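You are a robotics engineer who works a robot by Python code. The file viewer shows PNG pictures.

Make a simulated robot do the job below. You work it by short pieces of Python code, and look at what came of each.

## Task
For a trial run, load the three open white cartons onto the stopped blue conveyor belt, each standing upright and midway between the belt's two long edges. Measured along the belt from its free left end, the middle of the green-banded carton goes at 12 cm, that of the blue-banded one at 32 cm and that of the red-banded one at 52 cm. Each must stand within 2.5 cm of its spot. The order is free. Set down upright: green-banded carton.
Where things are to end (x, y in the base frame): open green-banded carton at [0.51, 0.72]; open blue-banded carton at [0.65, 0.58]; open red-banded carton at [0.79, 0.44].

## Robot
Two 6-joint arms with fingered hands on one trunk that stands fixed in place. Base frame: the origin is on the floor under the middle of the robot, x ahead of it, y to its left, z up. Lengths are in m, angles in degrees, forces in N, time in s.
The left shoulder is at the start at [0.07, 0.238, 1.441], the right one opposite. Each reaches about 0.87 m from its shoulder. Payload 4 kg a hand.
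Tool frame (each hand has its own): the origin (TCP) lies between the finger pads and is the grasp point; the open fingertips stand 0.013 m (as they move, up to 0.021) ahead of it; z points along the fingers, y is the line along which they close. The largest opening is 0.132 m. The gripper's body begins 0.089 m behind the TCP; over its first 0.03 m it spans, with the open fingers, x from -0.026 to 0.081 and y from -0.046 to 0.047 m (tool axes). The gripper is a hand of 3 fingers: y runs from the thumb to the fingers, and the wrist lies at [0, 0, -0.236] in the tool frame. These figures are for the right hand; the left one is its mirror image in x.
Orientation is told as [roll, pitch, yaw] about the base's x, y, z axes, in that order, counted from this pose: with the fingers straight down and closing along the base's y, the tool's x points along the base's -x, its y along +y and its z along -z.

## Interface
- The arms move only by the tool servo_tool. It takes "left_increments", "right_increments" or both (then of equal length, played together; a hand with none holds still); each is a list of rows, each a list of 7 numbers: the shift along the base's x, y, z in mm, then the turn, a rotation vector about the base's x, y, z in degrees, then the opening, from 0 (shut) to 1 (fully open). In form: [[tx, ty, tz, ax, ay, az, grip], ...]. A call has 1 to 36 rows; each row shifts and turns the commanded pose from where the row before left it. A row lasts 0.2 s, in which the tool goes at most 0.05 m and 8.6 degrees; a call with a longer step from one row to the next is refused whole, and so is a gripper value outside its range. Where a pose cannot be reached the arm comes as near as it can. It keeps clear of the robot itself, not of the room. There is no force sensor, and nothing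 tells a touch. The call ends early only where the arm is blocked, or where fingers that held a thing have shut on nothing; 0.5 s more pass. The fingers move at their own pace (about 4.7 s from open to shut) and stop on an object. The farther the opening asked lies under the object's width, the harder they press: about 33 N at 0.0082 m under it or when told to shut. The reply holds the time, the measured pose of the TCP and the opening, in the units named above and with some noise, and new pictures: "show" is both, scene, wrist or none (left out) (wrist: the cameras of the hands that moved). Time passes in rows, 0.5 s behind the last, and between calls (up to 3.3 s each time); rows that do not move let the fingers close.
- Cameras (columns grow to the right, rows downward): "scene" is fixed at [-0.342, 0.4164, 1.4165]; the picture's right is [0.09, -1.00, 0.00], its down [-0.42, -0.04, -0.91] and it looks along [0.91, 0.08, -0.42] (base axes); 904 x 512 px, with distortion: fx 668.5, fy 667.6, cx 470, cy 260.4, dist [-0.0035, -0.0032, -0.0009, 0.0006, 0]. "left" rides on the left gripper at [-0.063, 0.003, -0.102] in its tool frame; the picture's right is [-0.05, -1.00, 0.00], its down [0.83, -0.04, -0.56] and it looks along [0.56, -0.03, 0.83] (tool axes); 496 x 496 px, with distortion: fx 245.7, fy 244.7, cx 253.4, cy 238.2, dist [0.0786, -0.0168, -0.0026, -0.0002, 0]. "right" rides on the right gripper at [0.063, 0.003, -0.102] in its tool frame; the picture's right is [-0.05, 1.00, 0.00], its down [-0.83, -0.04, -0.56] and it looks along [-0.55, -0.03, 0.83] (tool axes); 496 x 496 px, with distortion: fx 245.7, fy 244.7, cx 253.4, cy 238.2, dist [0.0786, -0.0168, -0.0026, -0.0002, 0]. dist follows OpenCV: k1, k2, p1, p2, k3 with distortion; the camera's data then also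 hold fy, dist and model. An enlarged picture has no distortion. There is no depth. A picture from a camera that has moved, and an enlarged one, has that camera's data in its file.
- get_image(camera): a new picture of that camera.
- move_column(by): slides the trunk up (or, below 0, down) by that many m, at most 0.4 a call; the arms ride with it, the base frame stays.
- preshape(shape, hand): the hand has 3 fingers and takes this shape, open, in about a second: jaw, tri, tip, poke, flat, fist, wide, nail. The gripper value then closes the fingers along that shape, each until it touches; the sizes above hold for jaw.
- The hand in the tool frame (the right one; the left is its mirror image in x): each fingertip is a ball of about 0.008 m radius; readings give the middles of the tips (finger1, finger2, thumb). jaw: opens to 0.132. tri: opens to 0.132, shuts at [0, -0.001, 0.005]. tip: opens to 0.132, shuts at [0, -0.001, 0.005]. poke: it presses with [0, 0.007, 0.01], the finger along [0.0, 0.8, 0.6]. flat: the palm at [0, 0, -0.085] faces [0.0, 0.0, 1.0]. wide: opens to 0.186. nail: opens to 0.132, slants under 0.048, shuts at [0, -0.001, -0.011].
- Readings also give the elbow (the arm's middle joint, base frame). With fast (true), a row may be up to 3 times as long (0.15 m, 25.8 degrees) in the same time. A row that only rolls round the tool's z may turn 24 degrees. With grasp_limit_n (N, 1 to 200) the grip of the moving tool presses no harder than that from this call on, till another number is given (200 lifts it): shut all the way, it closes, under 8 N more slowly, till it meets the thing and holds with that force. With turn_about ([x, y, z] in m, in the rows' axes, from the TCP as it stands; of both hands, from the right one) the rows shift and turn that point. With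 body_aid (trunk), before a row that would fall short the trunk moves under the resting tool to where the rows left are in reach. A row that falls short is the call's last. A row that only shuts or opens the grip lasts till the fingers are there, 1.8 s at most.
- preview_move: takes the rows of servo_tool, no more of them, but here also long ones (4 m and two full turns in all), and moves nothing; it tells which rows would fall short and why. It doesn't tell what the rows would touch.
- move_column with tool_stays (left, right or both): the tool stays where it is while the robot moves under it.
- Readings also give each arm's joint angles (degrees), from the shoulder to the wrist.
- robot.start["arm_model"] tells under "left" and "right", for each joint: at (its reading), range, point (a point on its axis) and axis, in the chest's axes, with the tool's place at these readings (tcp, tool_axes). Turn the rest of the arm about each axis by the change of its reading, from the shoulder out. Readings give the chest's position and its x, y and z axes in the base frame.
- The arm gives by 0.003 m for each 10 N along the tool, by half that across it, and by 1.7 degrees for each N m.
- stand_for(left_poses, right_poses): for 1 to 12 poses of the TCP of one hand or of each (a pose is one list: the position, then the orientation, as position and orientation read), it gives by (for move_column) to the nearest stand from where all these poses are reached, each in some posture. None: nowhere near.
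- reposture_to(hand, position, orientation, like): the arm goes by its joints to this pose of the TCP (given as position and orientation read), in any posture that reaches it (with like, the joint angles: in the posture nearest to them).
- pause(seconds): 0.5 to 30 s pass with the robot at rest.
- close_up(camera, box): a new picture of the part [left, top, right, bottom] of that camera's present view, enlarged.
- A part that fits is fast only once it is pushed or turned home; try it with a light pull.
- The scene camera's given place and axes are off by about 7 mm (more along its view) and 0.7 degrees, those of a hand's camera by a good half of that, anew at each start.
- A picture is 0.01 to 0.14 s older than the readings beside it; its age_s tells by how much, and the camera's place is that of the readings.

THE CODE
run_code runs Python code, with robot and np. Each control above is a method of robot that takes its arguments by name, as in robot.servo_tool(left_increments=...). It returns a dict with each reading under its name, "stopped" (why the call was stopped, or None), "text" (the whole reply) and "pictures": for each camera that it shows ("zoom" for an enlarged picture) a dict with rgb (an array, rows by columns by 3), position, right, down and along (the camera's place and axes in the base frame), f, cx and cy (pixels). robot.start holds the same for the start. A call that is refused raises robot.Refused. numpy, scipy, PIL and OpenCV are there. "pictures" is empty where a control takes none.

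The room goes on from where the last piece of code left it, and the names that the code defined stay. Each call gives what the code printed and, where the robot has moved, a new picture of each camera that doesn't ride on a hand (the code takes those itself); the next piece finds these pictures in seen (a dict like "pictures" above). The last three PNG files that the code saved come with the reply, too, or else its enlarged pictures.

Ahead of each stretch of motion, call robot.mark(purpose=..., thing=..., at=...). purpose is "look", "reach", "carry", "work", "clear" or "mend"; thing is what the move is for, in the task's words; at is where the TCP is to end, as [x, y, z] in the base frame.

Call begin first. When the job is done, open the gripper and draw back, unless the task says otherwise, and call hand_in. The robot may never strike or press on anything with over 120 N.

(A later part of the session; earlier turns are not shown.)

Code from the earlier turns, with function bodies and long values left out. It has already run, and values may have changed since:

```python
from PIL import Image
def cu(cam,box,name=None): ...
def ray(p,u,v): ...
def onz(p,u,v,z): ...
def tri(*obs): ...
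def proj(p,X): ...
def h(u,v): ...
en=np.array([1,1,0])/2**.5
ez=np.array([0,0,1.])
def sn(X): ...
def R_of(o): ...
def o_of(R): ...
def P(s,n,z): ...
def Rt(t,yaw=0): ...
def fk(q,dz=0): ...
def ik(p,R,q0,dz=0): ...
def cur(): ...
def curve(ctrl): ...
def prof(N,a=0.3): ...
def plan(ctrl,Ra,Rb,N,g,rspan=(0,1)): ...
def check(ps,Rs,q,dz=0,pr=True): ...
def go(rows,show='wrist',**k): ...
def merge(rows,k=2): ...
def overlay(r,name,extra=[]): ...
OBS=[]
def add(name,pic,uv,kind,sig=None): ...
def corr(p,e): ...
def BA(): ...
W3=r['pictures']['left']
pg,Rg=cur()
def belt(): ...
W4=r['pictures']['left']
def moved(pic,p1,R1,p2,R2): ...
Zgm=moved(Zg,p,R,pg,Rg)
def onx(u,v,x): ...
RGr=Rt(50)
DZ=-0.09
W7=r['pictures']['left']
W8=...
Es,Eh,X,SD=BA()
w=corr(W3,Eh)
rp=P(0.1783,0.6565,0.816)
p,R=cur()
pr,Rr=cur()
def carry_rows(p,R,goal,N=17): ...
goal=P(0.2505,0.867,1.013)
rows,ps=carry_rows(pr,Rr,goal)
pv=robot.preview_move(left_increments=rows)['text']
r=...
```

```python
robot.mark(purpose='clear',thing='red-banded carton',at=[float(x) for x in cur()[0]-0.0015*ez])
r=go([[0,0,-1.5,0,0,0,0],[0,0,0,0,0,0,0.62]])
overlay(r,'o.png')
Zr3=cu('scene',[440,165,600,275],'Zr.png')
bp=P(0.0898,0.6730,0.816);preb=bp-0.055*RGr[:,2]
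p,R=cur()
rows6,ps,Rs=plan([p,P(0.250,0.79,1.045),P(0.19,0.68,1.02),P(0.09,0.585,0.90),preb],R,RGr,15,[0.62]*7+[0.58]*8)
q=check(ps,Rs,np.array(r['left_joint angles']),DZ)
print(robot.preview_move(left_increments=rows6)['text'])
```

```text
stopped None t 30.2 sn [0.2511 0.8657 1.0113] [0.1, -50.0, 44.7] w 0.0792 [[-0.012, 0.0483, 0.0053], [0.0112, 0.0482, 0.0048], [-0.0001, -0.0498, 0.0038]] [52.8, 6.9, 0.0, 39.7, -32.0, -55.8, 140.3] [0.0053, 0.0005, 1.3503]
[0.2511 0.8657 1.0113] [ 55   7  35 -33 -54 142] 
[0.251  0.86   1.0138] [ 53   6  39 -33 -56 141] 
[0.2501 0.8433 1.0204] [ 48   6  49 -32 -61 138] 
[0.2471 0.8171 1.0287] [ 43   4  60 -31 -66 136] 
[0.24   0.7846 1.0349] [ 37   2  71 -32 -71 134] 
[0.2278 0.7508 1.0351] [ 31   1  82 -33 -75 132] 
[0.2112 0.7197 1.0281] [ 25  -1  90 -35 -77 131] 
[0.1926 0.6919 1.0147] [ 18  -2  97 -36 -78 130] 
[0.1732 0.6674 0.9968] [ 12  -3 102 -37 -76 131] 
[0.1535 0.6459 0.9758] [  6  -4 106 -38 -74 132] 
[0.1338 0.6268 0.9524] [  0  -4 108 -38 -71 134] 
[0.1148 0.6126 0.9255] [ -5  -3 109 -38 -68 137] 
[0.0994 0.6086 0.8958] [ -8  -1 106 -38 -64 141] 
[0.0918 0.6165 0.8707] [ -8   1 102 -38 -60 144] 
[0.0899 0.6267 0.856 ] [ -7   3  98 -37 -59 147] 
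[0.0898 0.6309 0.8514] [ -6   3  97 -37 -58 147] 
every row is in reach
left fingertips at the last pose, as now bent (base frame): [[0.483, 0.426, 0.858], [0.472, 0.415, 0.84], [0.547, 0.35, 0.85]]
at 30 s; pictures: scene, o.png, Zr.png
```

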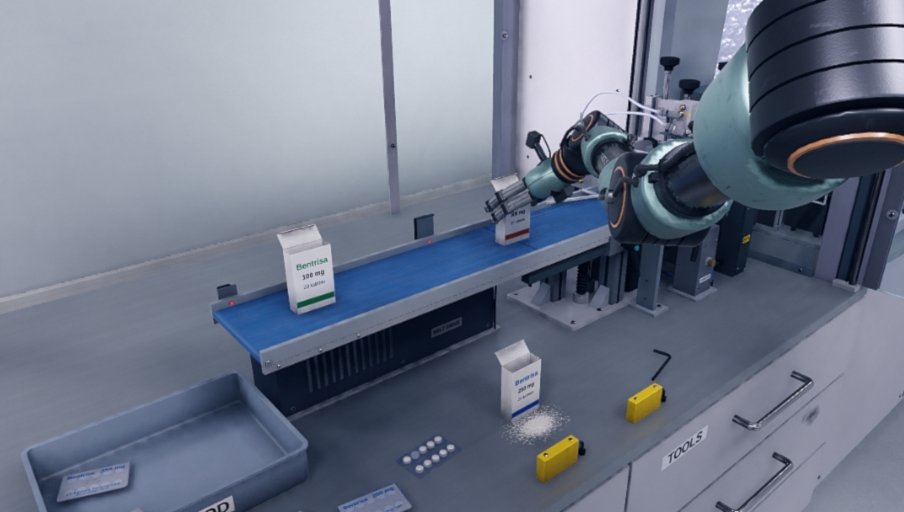

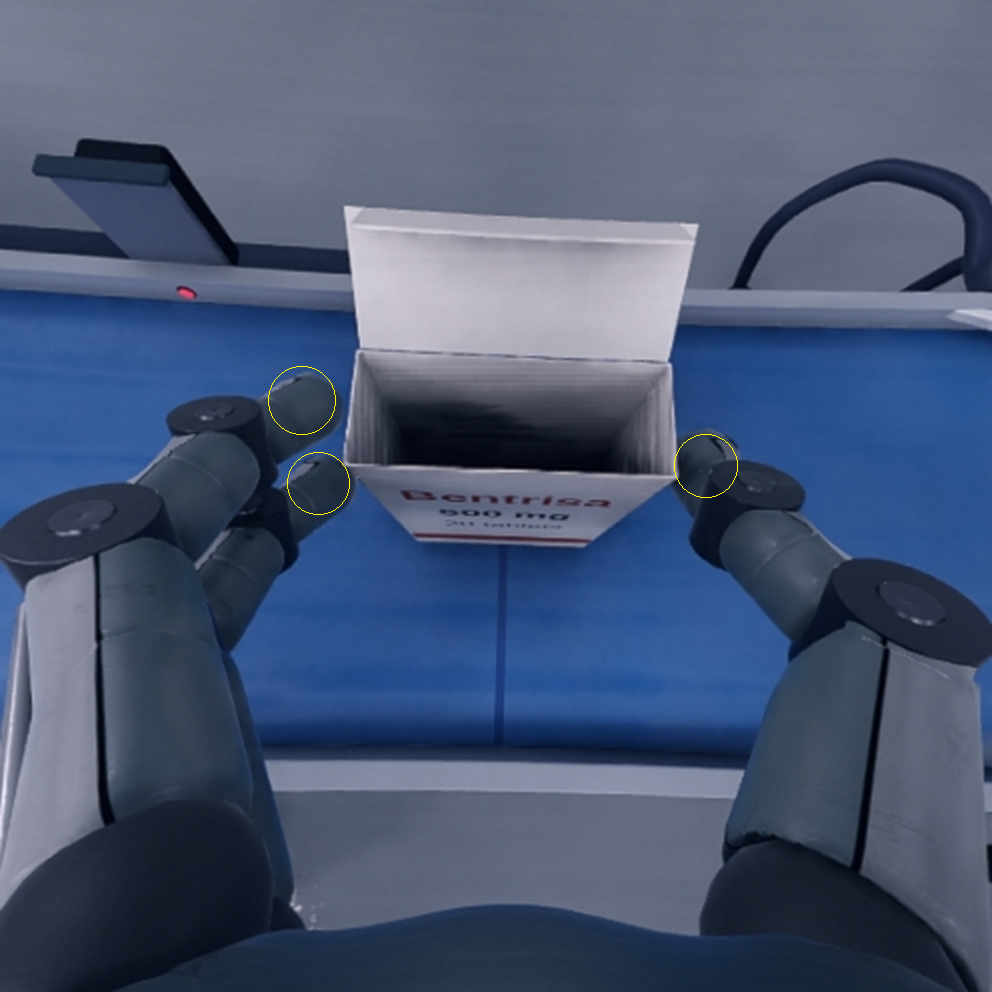

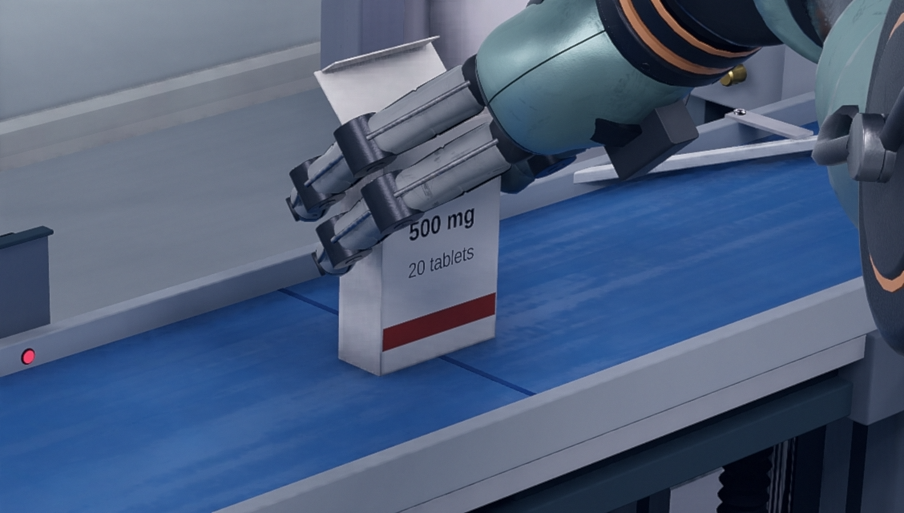

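```python
bp=P(0.0903,0.6732,0.816)
p,R=cur()
rows6,ps,Rs=plan([p,P(0.250,0.79,1.045),P(0.17,0.685,1.015),P(0.0903,0.64,0.92),P(0.0903,0.645,0.85),bp],R,RGr,17,[0.62]*15+[0.58]*2)
q=check(ps,Rs,np.array(r['left_joint angles']),DZ)
pv=robot.preview_move(left_increments=rows6)['text'];print(pv)
if 'every row is in reach' in pv:
    robot.mark(purpose='reach',thing='blue-banded carton',at=[float(x) for x in bp])
    r=go(rows6);W11=r['pictures']['left'];overlay(r,'o.png')
```

```text
[0.2511 0.8657 1.0113] [ 55   7  35 -33 -54 142] 
[0.251  0.861  1.0133] [ 53   6  39 -33 -55 141] 
[0.2502 0.8473 1.0189] [ 49   6  47 -32 -59 139] 
[0.2475 0.8256 1.0262] [ 44   5  57 -31 -65 137] 
[0.2409 0.7978 1.0325] [ 39   3  67 -31 -70 135] 
[0.2288 0.7676 1.0346] [ 33   2  78 -32 -74 133] 
[0.2116 0.7396 1.0306] [ 27   1  87 -33 -77 131] 
[0.1915 0.7148 1.0213] [ 21   1  94 -33 -78 131] 
[0.1707 0.6931 1.0074] [ 15   1 100 -33 -78 131] 
[0.1497 0.6753 0.9888] [ 10   1 104 -33 -76 132] 
[0.1292 0.662  0.9664] [  4   2 106 -32 -74 134] 
[0.1104 0.6516 0.9411] [  0   4 107 -32 -71 137] 
[0.0957 0.644  0.9124] [ -4   5 105 -32 -67 140] 
[0.0903 0.6429 0.8805] [ -5   5 100 -34 -62 144] 
[0.0903 0.6505 0.8524] [ -4   5  94 -35 -58 147] 
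[0.0903 0.6614 0.832 ] [ -2   6  88 -36 -55 150] 
[0.0903 0.67   0.82  ] [  0   7  84 -36 -52 151] 
[0.0903 0.6732 0.816 ] [  0   7  83 -36 -52 152] 
every row is in reach
left fingertips at the last pose, as now bent (base frame): [[0.513, 0.455, 0.823], [0.503, 0.444, 0.805], [0.577, 0.38, 0.814]]
stopped None t 34.7 sn [0.0895 0.6727 0.818 ] [0.1, -50.0, 44.8] w 0.0759 [[-0.0122, 0.0452, 0.0053], [0.0126, 0.0455, 0.0048], [0.0001, -0.0471, 0.0041]] [-0.3, 7.2, 0.0, 84.3, -35.3, -52.1, 151.3] [0.0037, 0.0008, 1.3502]
at 35 s; pictures: scene, o.png
```

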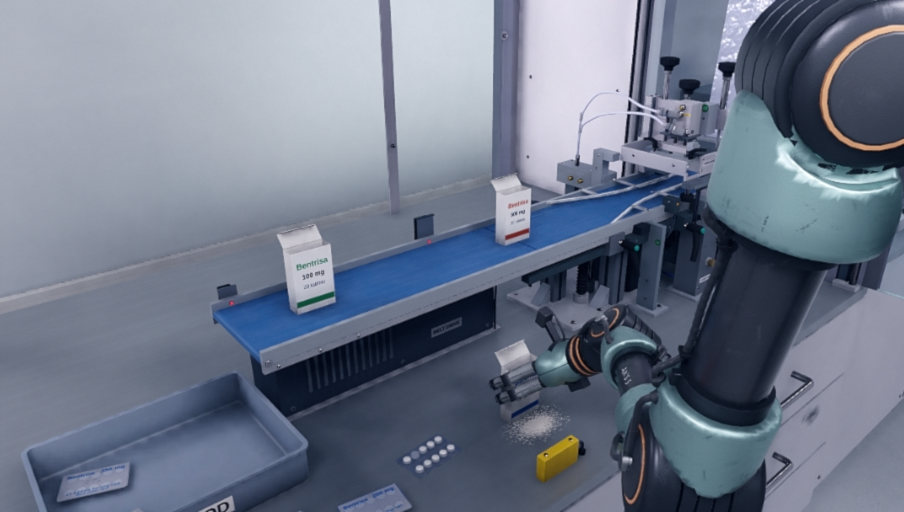

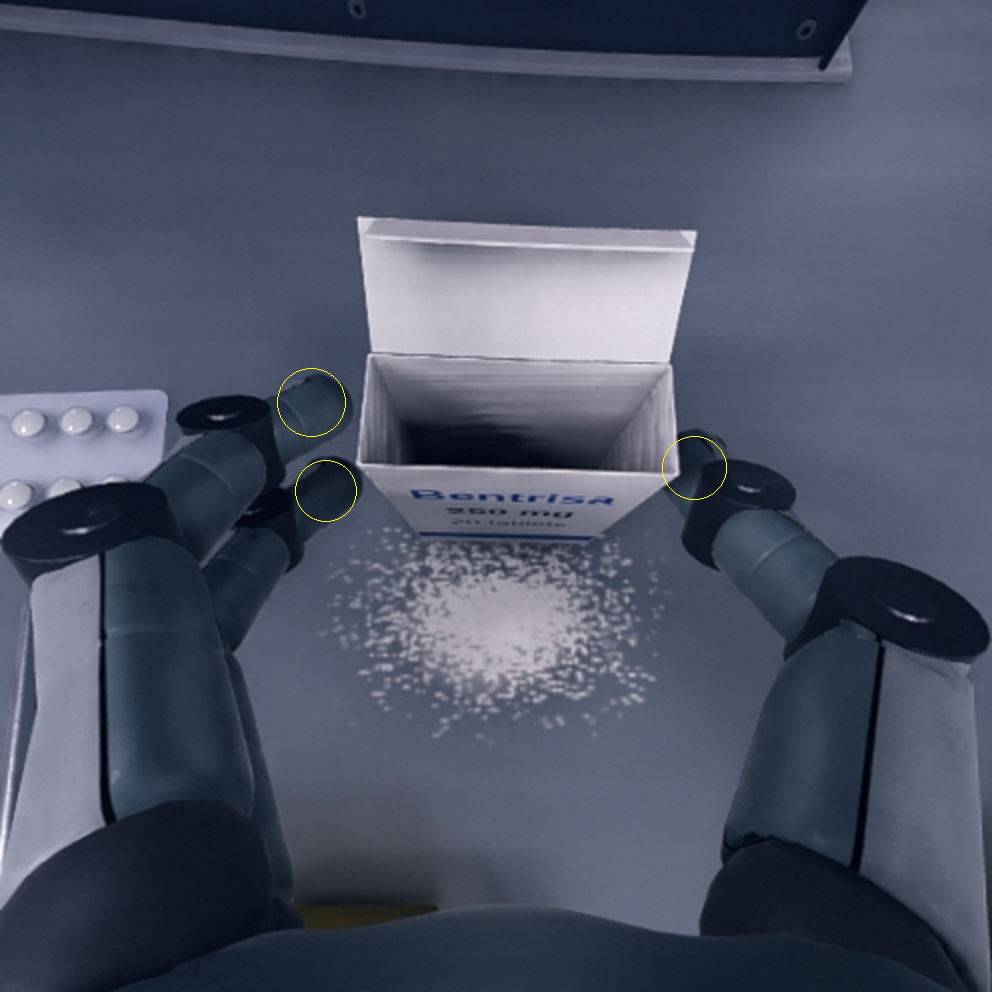

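```python
pb0=cur()[0]
r=go([[0,0,0,0,0,0,0.0]],grasp_limit_n=6);W12=r['pictures']['left'];pb,Rb=cur();overlay(r,'o.png')
goal=P(0.0495,0.866,pb[2]+0.1972)
rows,ps=carry_rows(pb,Rb,goal)
q=check(ps,[Rb]*len(ps),np.array(r['left_joint angles']),DZ)
print(robot.preview_move(left_increments=rows)['text'])
```

```text
stopped None t 36.1 sn [0.0893 0.6725 0.8178] [0.1, -50.0, 44.8] w 0.0575 [[-0.0119, 0.0379, 0.0055], [0.0116, 0.0374, 0.0055], [-0.0001, -0.0377, 0.0036]] [-0.3, 7.2, 0.0, 84.3, -35.3, -52.1, 151.3] [0.0037, 0.0008, 1.3502]
[0.0893 0.6725 0.8178] [  0   7  84 -36 -52 151] 
[0.0893 0.6725 0.8222] [  0   7  85 -35 -53 151] 
[0.0893 0.6727 0.835 ] [ -1   7  87 -34 -55 149] 
[0.0892 0.6733 0.8549] [ -1   8  91 -32 -58 147] 
[0.089  0.6747 0.8801] [ -1   9  96 -30 -62 144] 
[0.0887 0.6774 0.9081] [ -1  10 100 -28 -66 142] 
[0.0882 0.6817 0.9364] [  0  11 104 -25 -70 140] 
[0.0874 0.6878 0.9644] [  2  13 107 -23 -75 138] 
[0.0863 0.6964 0.9917] [  4  15 109 -20 -79 136] 
[0.0843 0.7094 1.017 ] [  7  18 110 -17 -82 135] 
[0.0805 0.7289 1.0375] [ 10  22 109 -13 -84 135] 
[0.0752 0.7536 1.0507] [ 13  26 106  -9 -84 135] 
[0.069  0.7809 1.0567] [ 16  29 101  -6 -82 135] 
[0.0625 0.8087 1.0575] [ 19  31  96  -4 -79 134] 
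[0.0564 0.8348 1.0542] [ 22  32  90  -2 -75 133] 
[0.0518 0.8551 1.0449] [ 24  32  85  -2 -71 132] 
[0.0498 0.8644 1.0316] [ 25  32  81  -2 -68 131] 
[0.0495 0.866  1.023 ] [ 24  31  80  -3 -67 132] 
[0.0495 0.866  1.018 ] [ 24  31  79  -3 -66 132] 
[0.0495 0.866  1.015 ] [ 24  31  79  -3 -65 132] 
every row is in reach
left fingertips at the last pose, as now bent (base frame): [[0.63, 0.612, 1.02], [0.619, 0.602, 1.002], [0.677, 0.553, 1.011]]
at 36 s; pictures: scene, o.png
```

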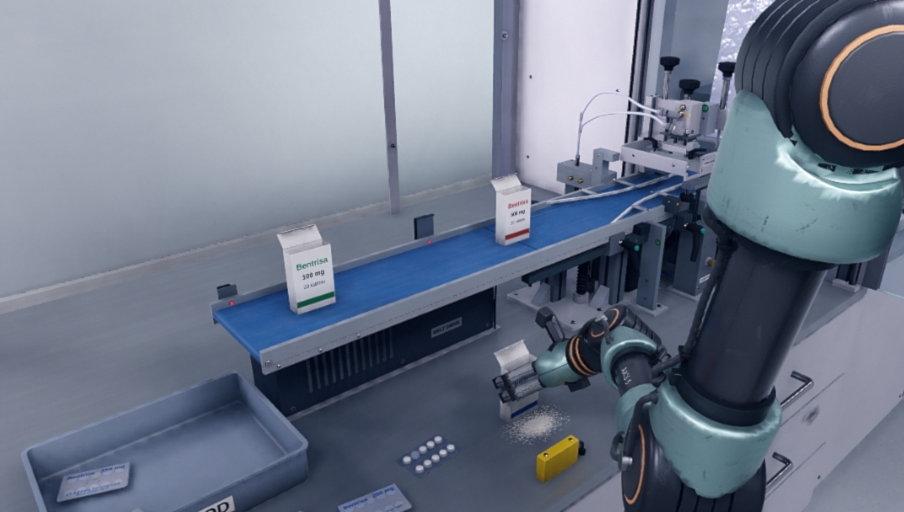

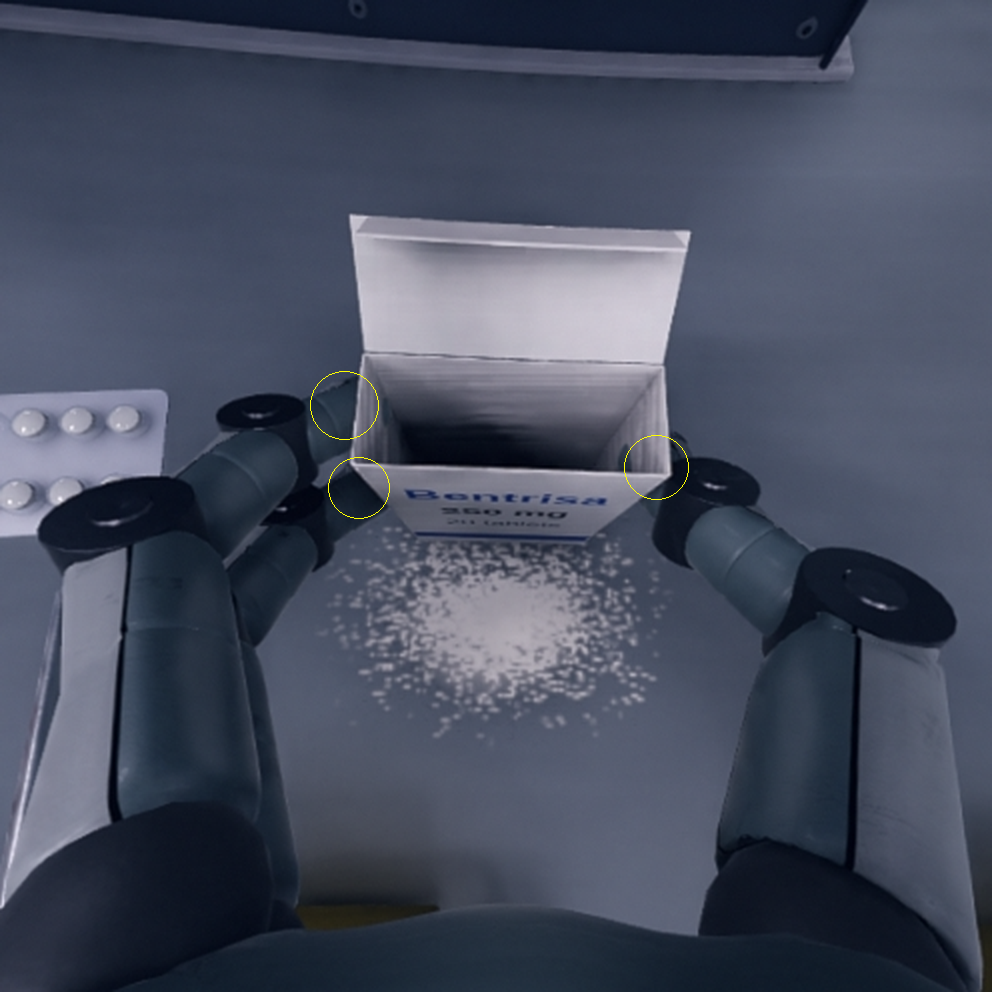

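```python
robot.mark(purpose='carry',thing='blue-banded carton',at=[float(x) for x in goal])
r=go(rows);W13=r['pictures']['left'];overlay(r,'o.png')
Zb2=cu('scene',[340,190,500,300],'Zr.png')
```

```text
stopped None t 40.3 sn [0.0499 0.8681 1.0152] [0.0, -49.9, 45.2] w 0.057 [[-0.0119, 0.0379, 0.0055], [0.0116, 0.0374, 0.0055], [0.0003, -0.0375, 0.0038]] [23.9, 31.2, 0.0, 79.6, -3.1, -66.0, 132.5] [0.0037, 0.0013, 1.3503]
at 40 s; pictures: scene, o.png, Zr.png
```

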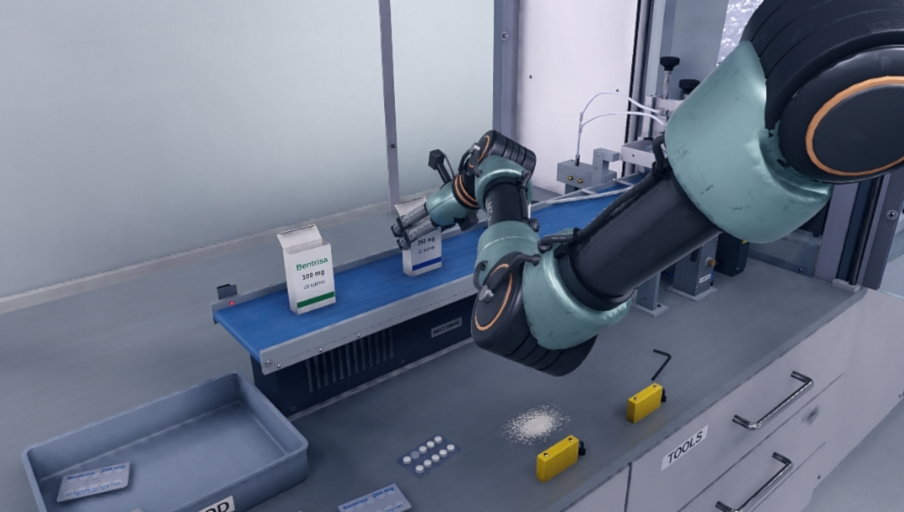

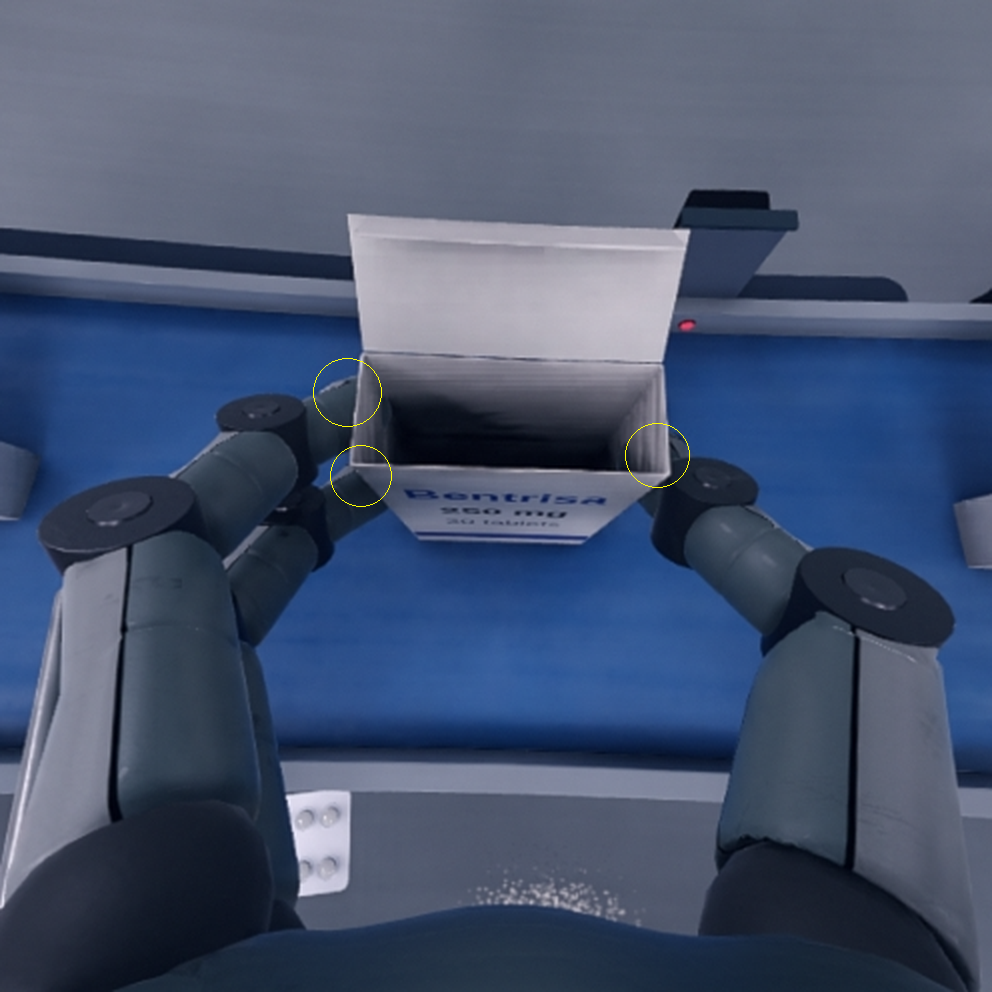

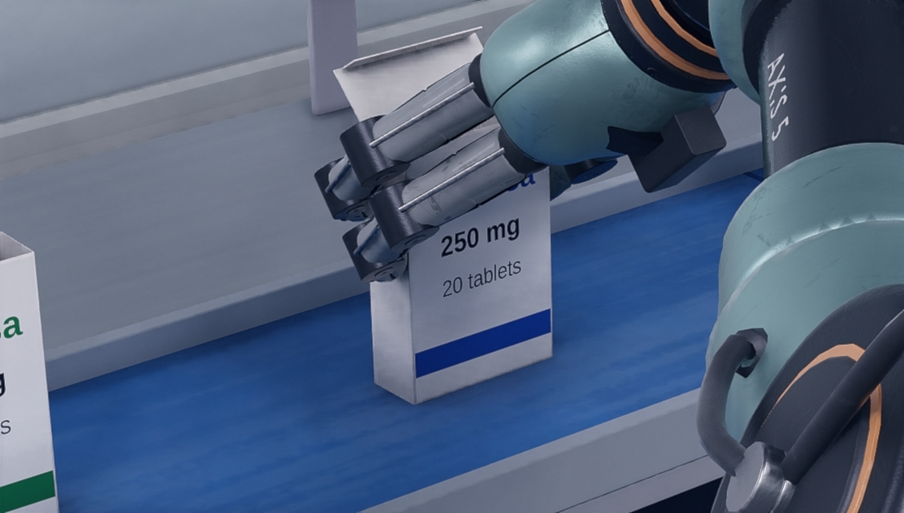

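```python
p,R=cur();end=P(0.07,0.70,1.07)
rows,ps,Rs=plan([p,P(0.05,0.79,1.055),end],R,R,8,[0.66,0.7,0.75,0.8,0.85,0.9,0.95,1.0])
rows=[[0,0,0,0,0,0,0.62]]+rows
pv=robot.preview_move(left_increments=rows)['text'];print(pv)
if 'every row is in reach' in pv:
    robot.mark(purpose='clear',thing='blue-banded carton',at=[float(x) for x in end])
    r=go(rows);W14=r['pictures']['left']
    Image.fromarray(W14['rgb']).resize((992,992),Image.LANCZOS).save('W14.png')
    Zf=cu('scene',[200,150,560,360],'Zf.png')
```

```text
every row is in reach
left fingertips at the last pose, as now bent (base frame): [[0.525, 0.479, 1.075], [0.514, 0.468, 1.057], [0.572, 0.421, 1.066]]
stopped None t 43.4 sn [0.0694 0.6995 1.0681] [0.0, -49.9, 45.2] w 0.132 [[-0.0119, 0.0741, 0.0057], [0.0118, 0.0737, 0.006], [-0.0006, -0.075, 0.0037]] [8.4, 23.9, 0.0, 119.1, -12.0, -92.2, 135.1] [0.0038, 0.0011, 1.3502]
at 43 s; pictures: scene, W14.png, Zf.png
```

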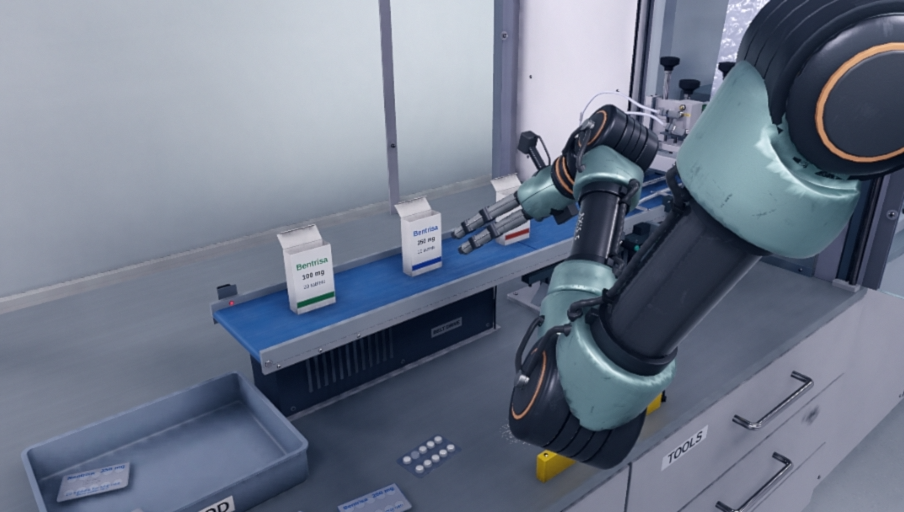

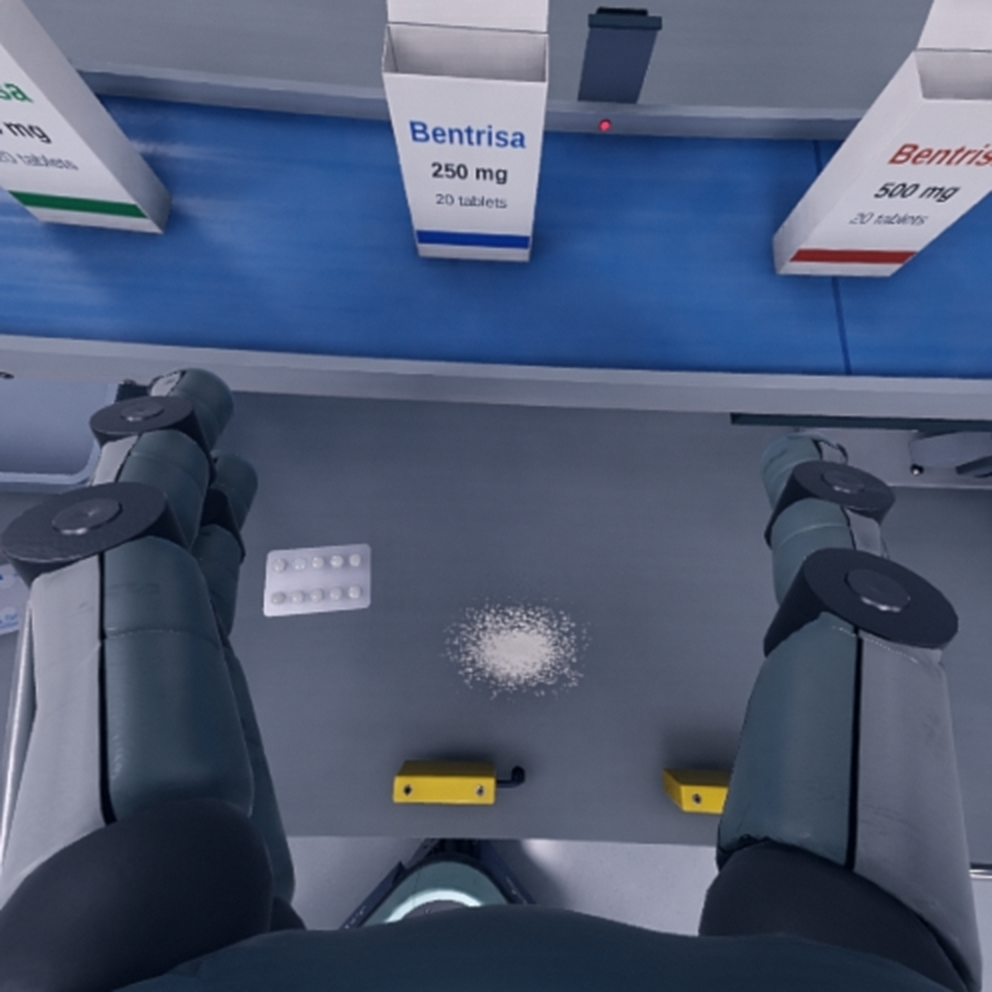

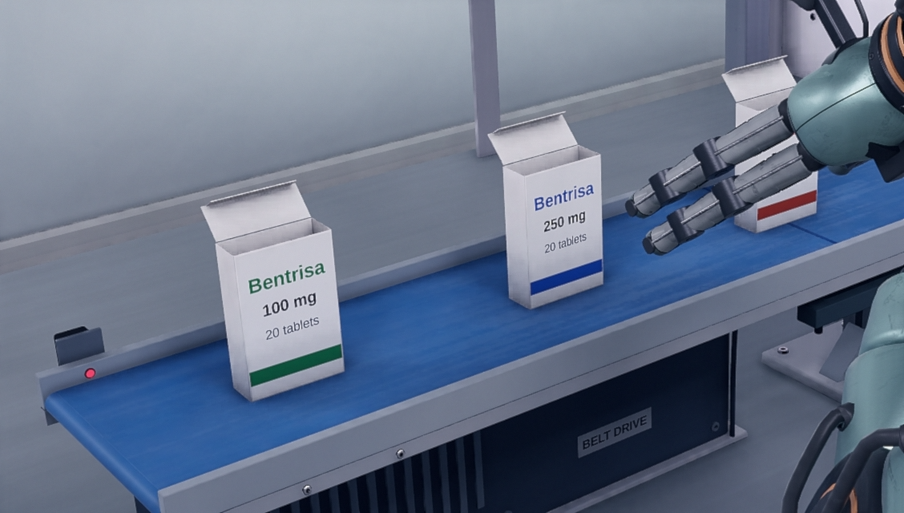

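```python
w=corr(W14,Eh);zf=corr(Zf,Es)
send=sn(onz(corr(W4,Eh),*h(225,350),0.941))[0]
for c,obs,t in[('green',[((252,401),(43,222)),((344,372),(163,233))],(.51,.72)),('blue',[((531,309),(419,256)),((603,284),(529,262))],(.65,.58)),('red',[((757,233),(777,274)),((816,213),(889,277))],(.79,.44))]:
    m=np.mean([tri((zf,*a),(w,*h(*b)))[0] for a,b in obs],0)+0.0117*en
    print(c,m,'off mm',round(1000*np.linalg.norm(m[:2]-t),1),'from end',round(sn(m)[0]-send,4),'across',round(sn(m)[1],4))
print('edges',sn(onz(w,*h(600,134),0.9465))[1],sn(onz(w,*h(600,367),0.957))[1])
```

```text
green [0.5104 0.7232 0.9467] off mm 3.2 from end 0.1204 across 0.8723
blue [0.6486 0.5807 0.9473] off mm 1.5 from end 0.3189 across 0.8693
red [0.7876 0.4372 0.948 ] off mm 3.7 from end 0.5187 across 0.866
edges 0.949387360815619 0.7888240236250766
at 43 s; pictures: none, as the robot has not moved
```

Request:
hand_in()

```text
Handed in.
```

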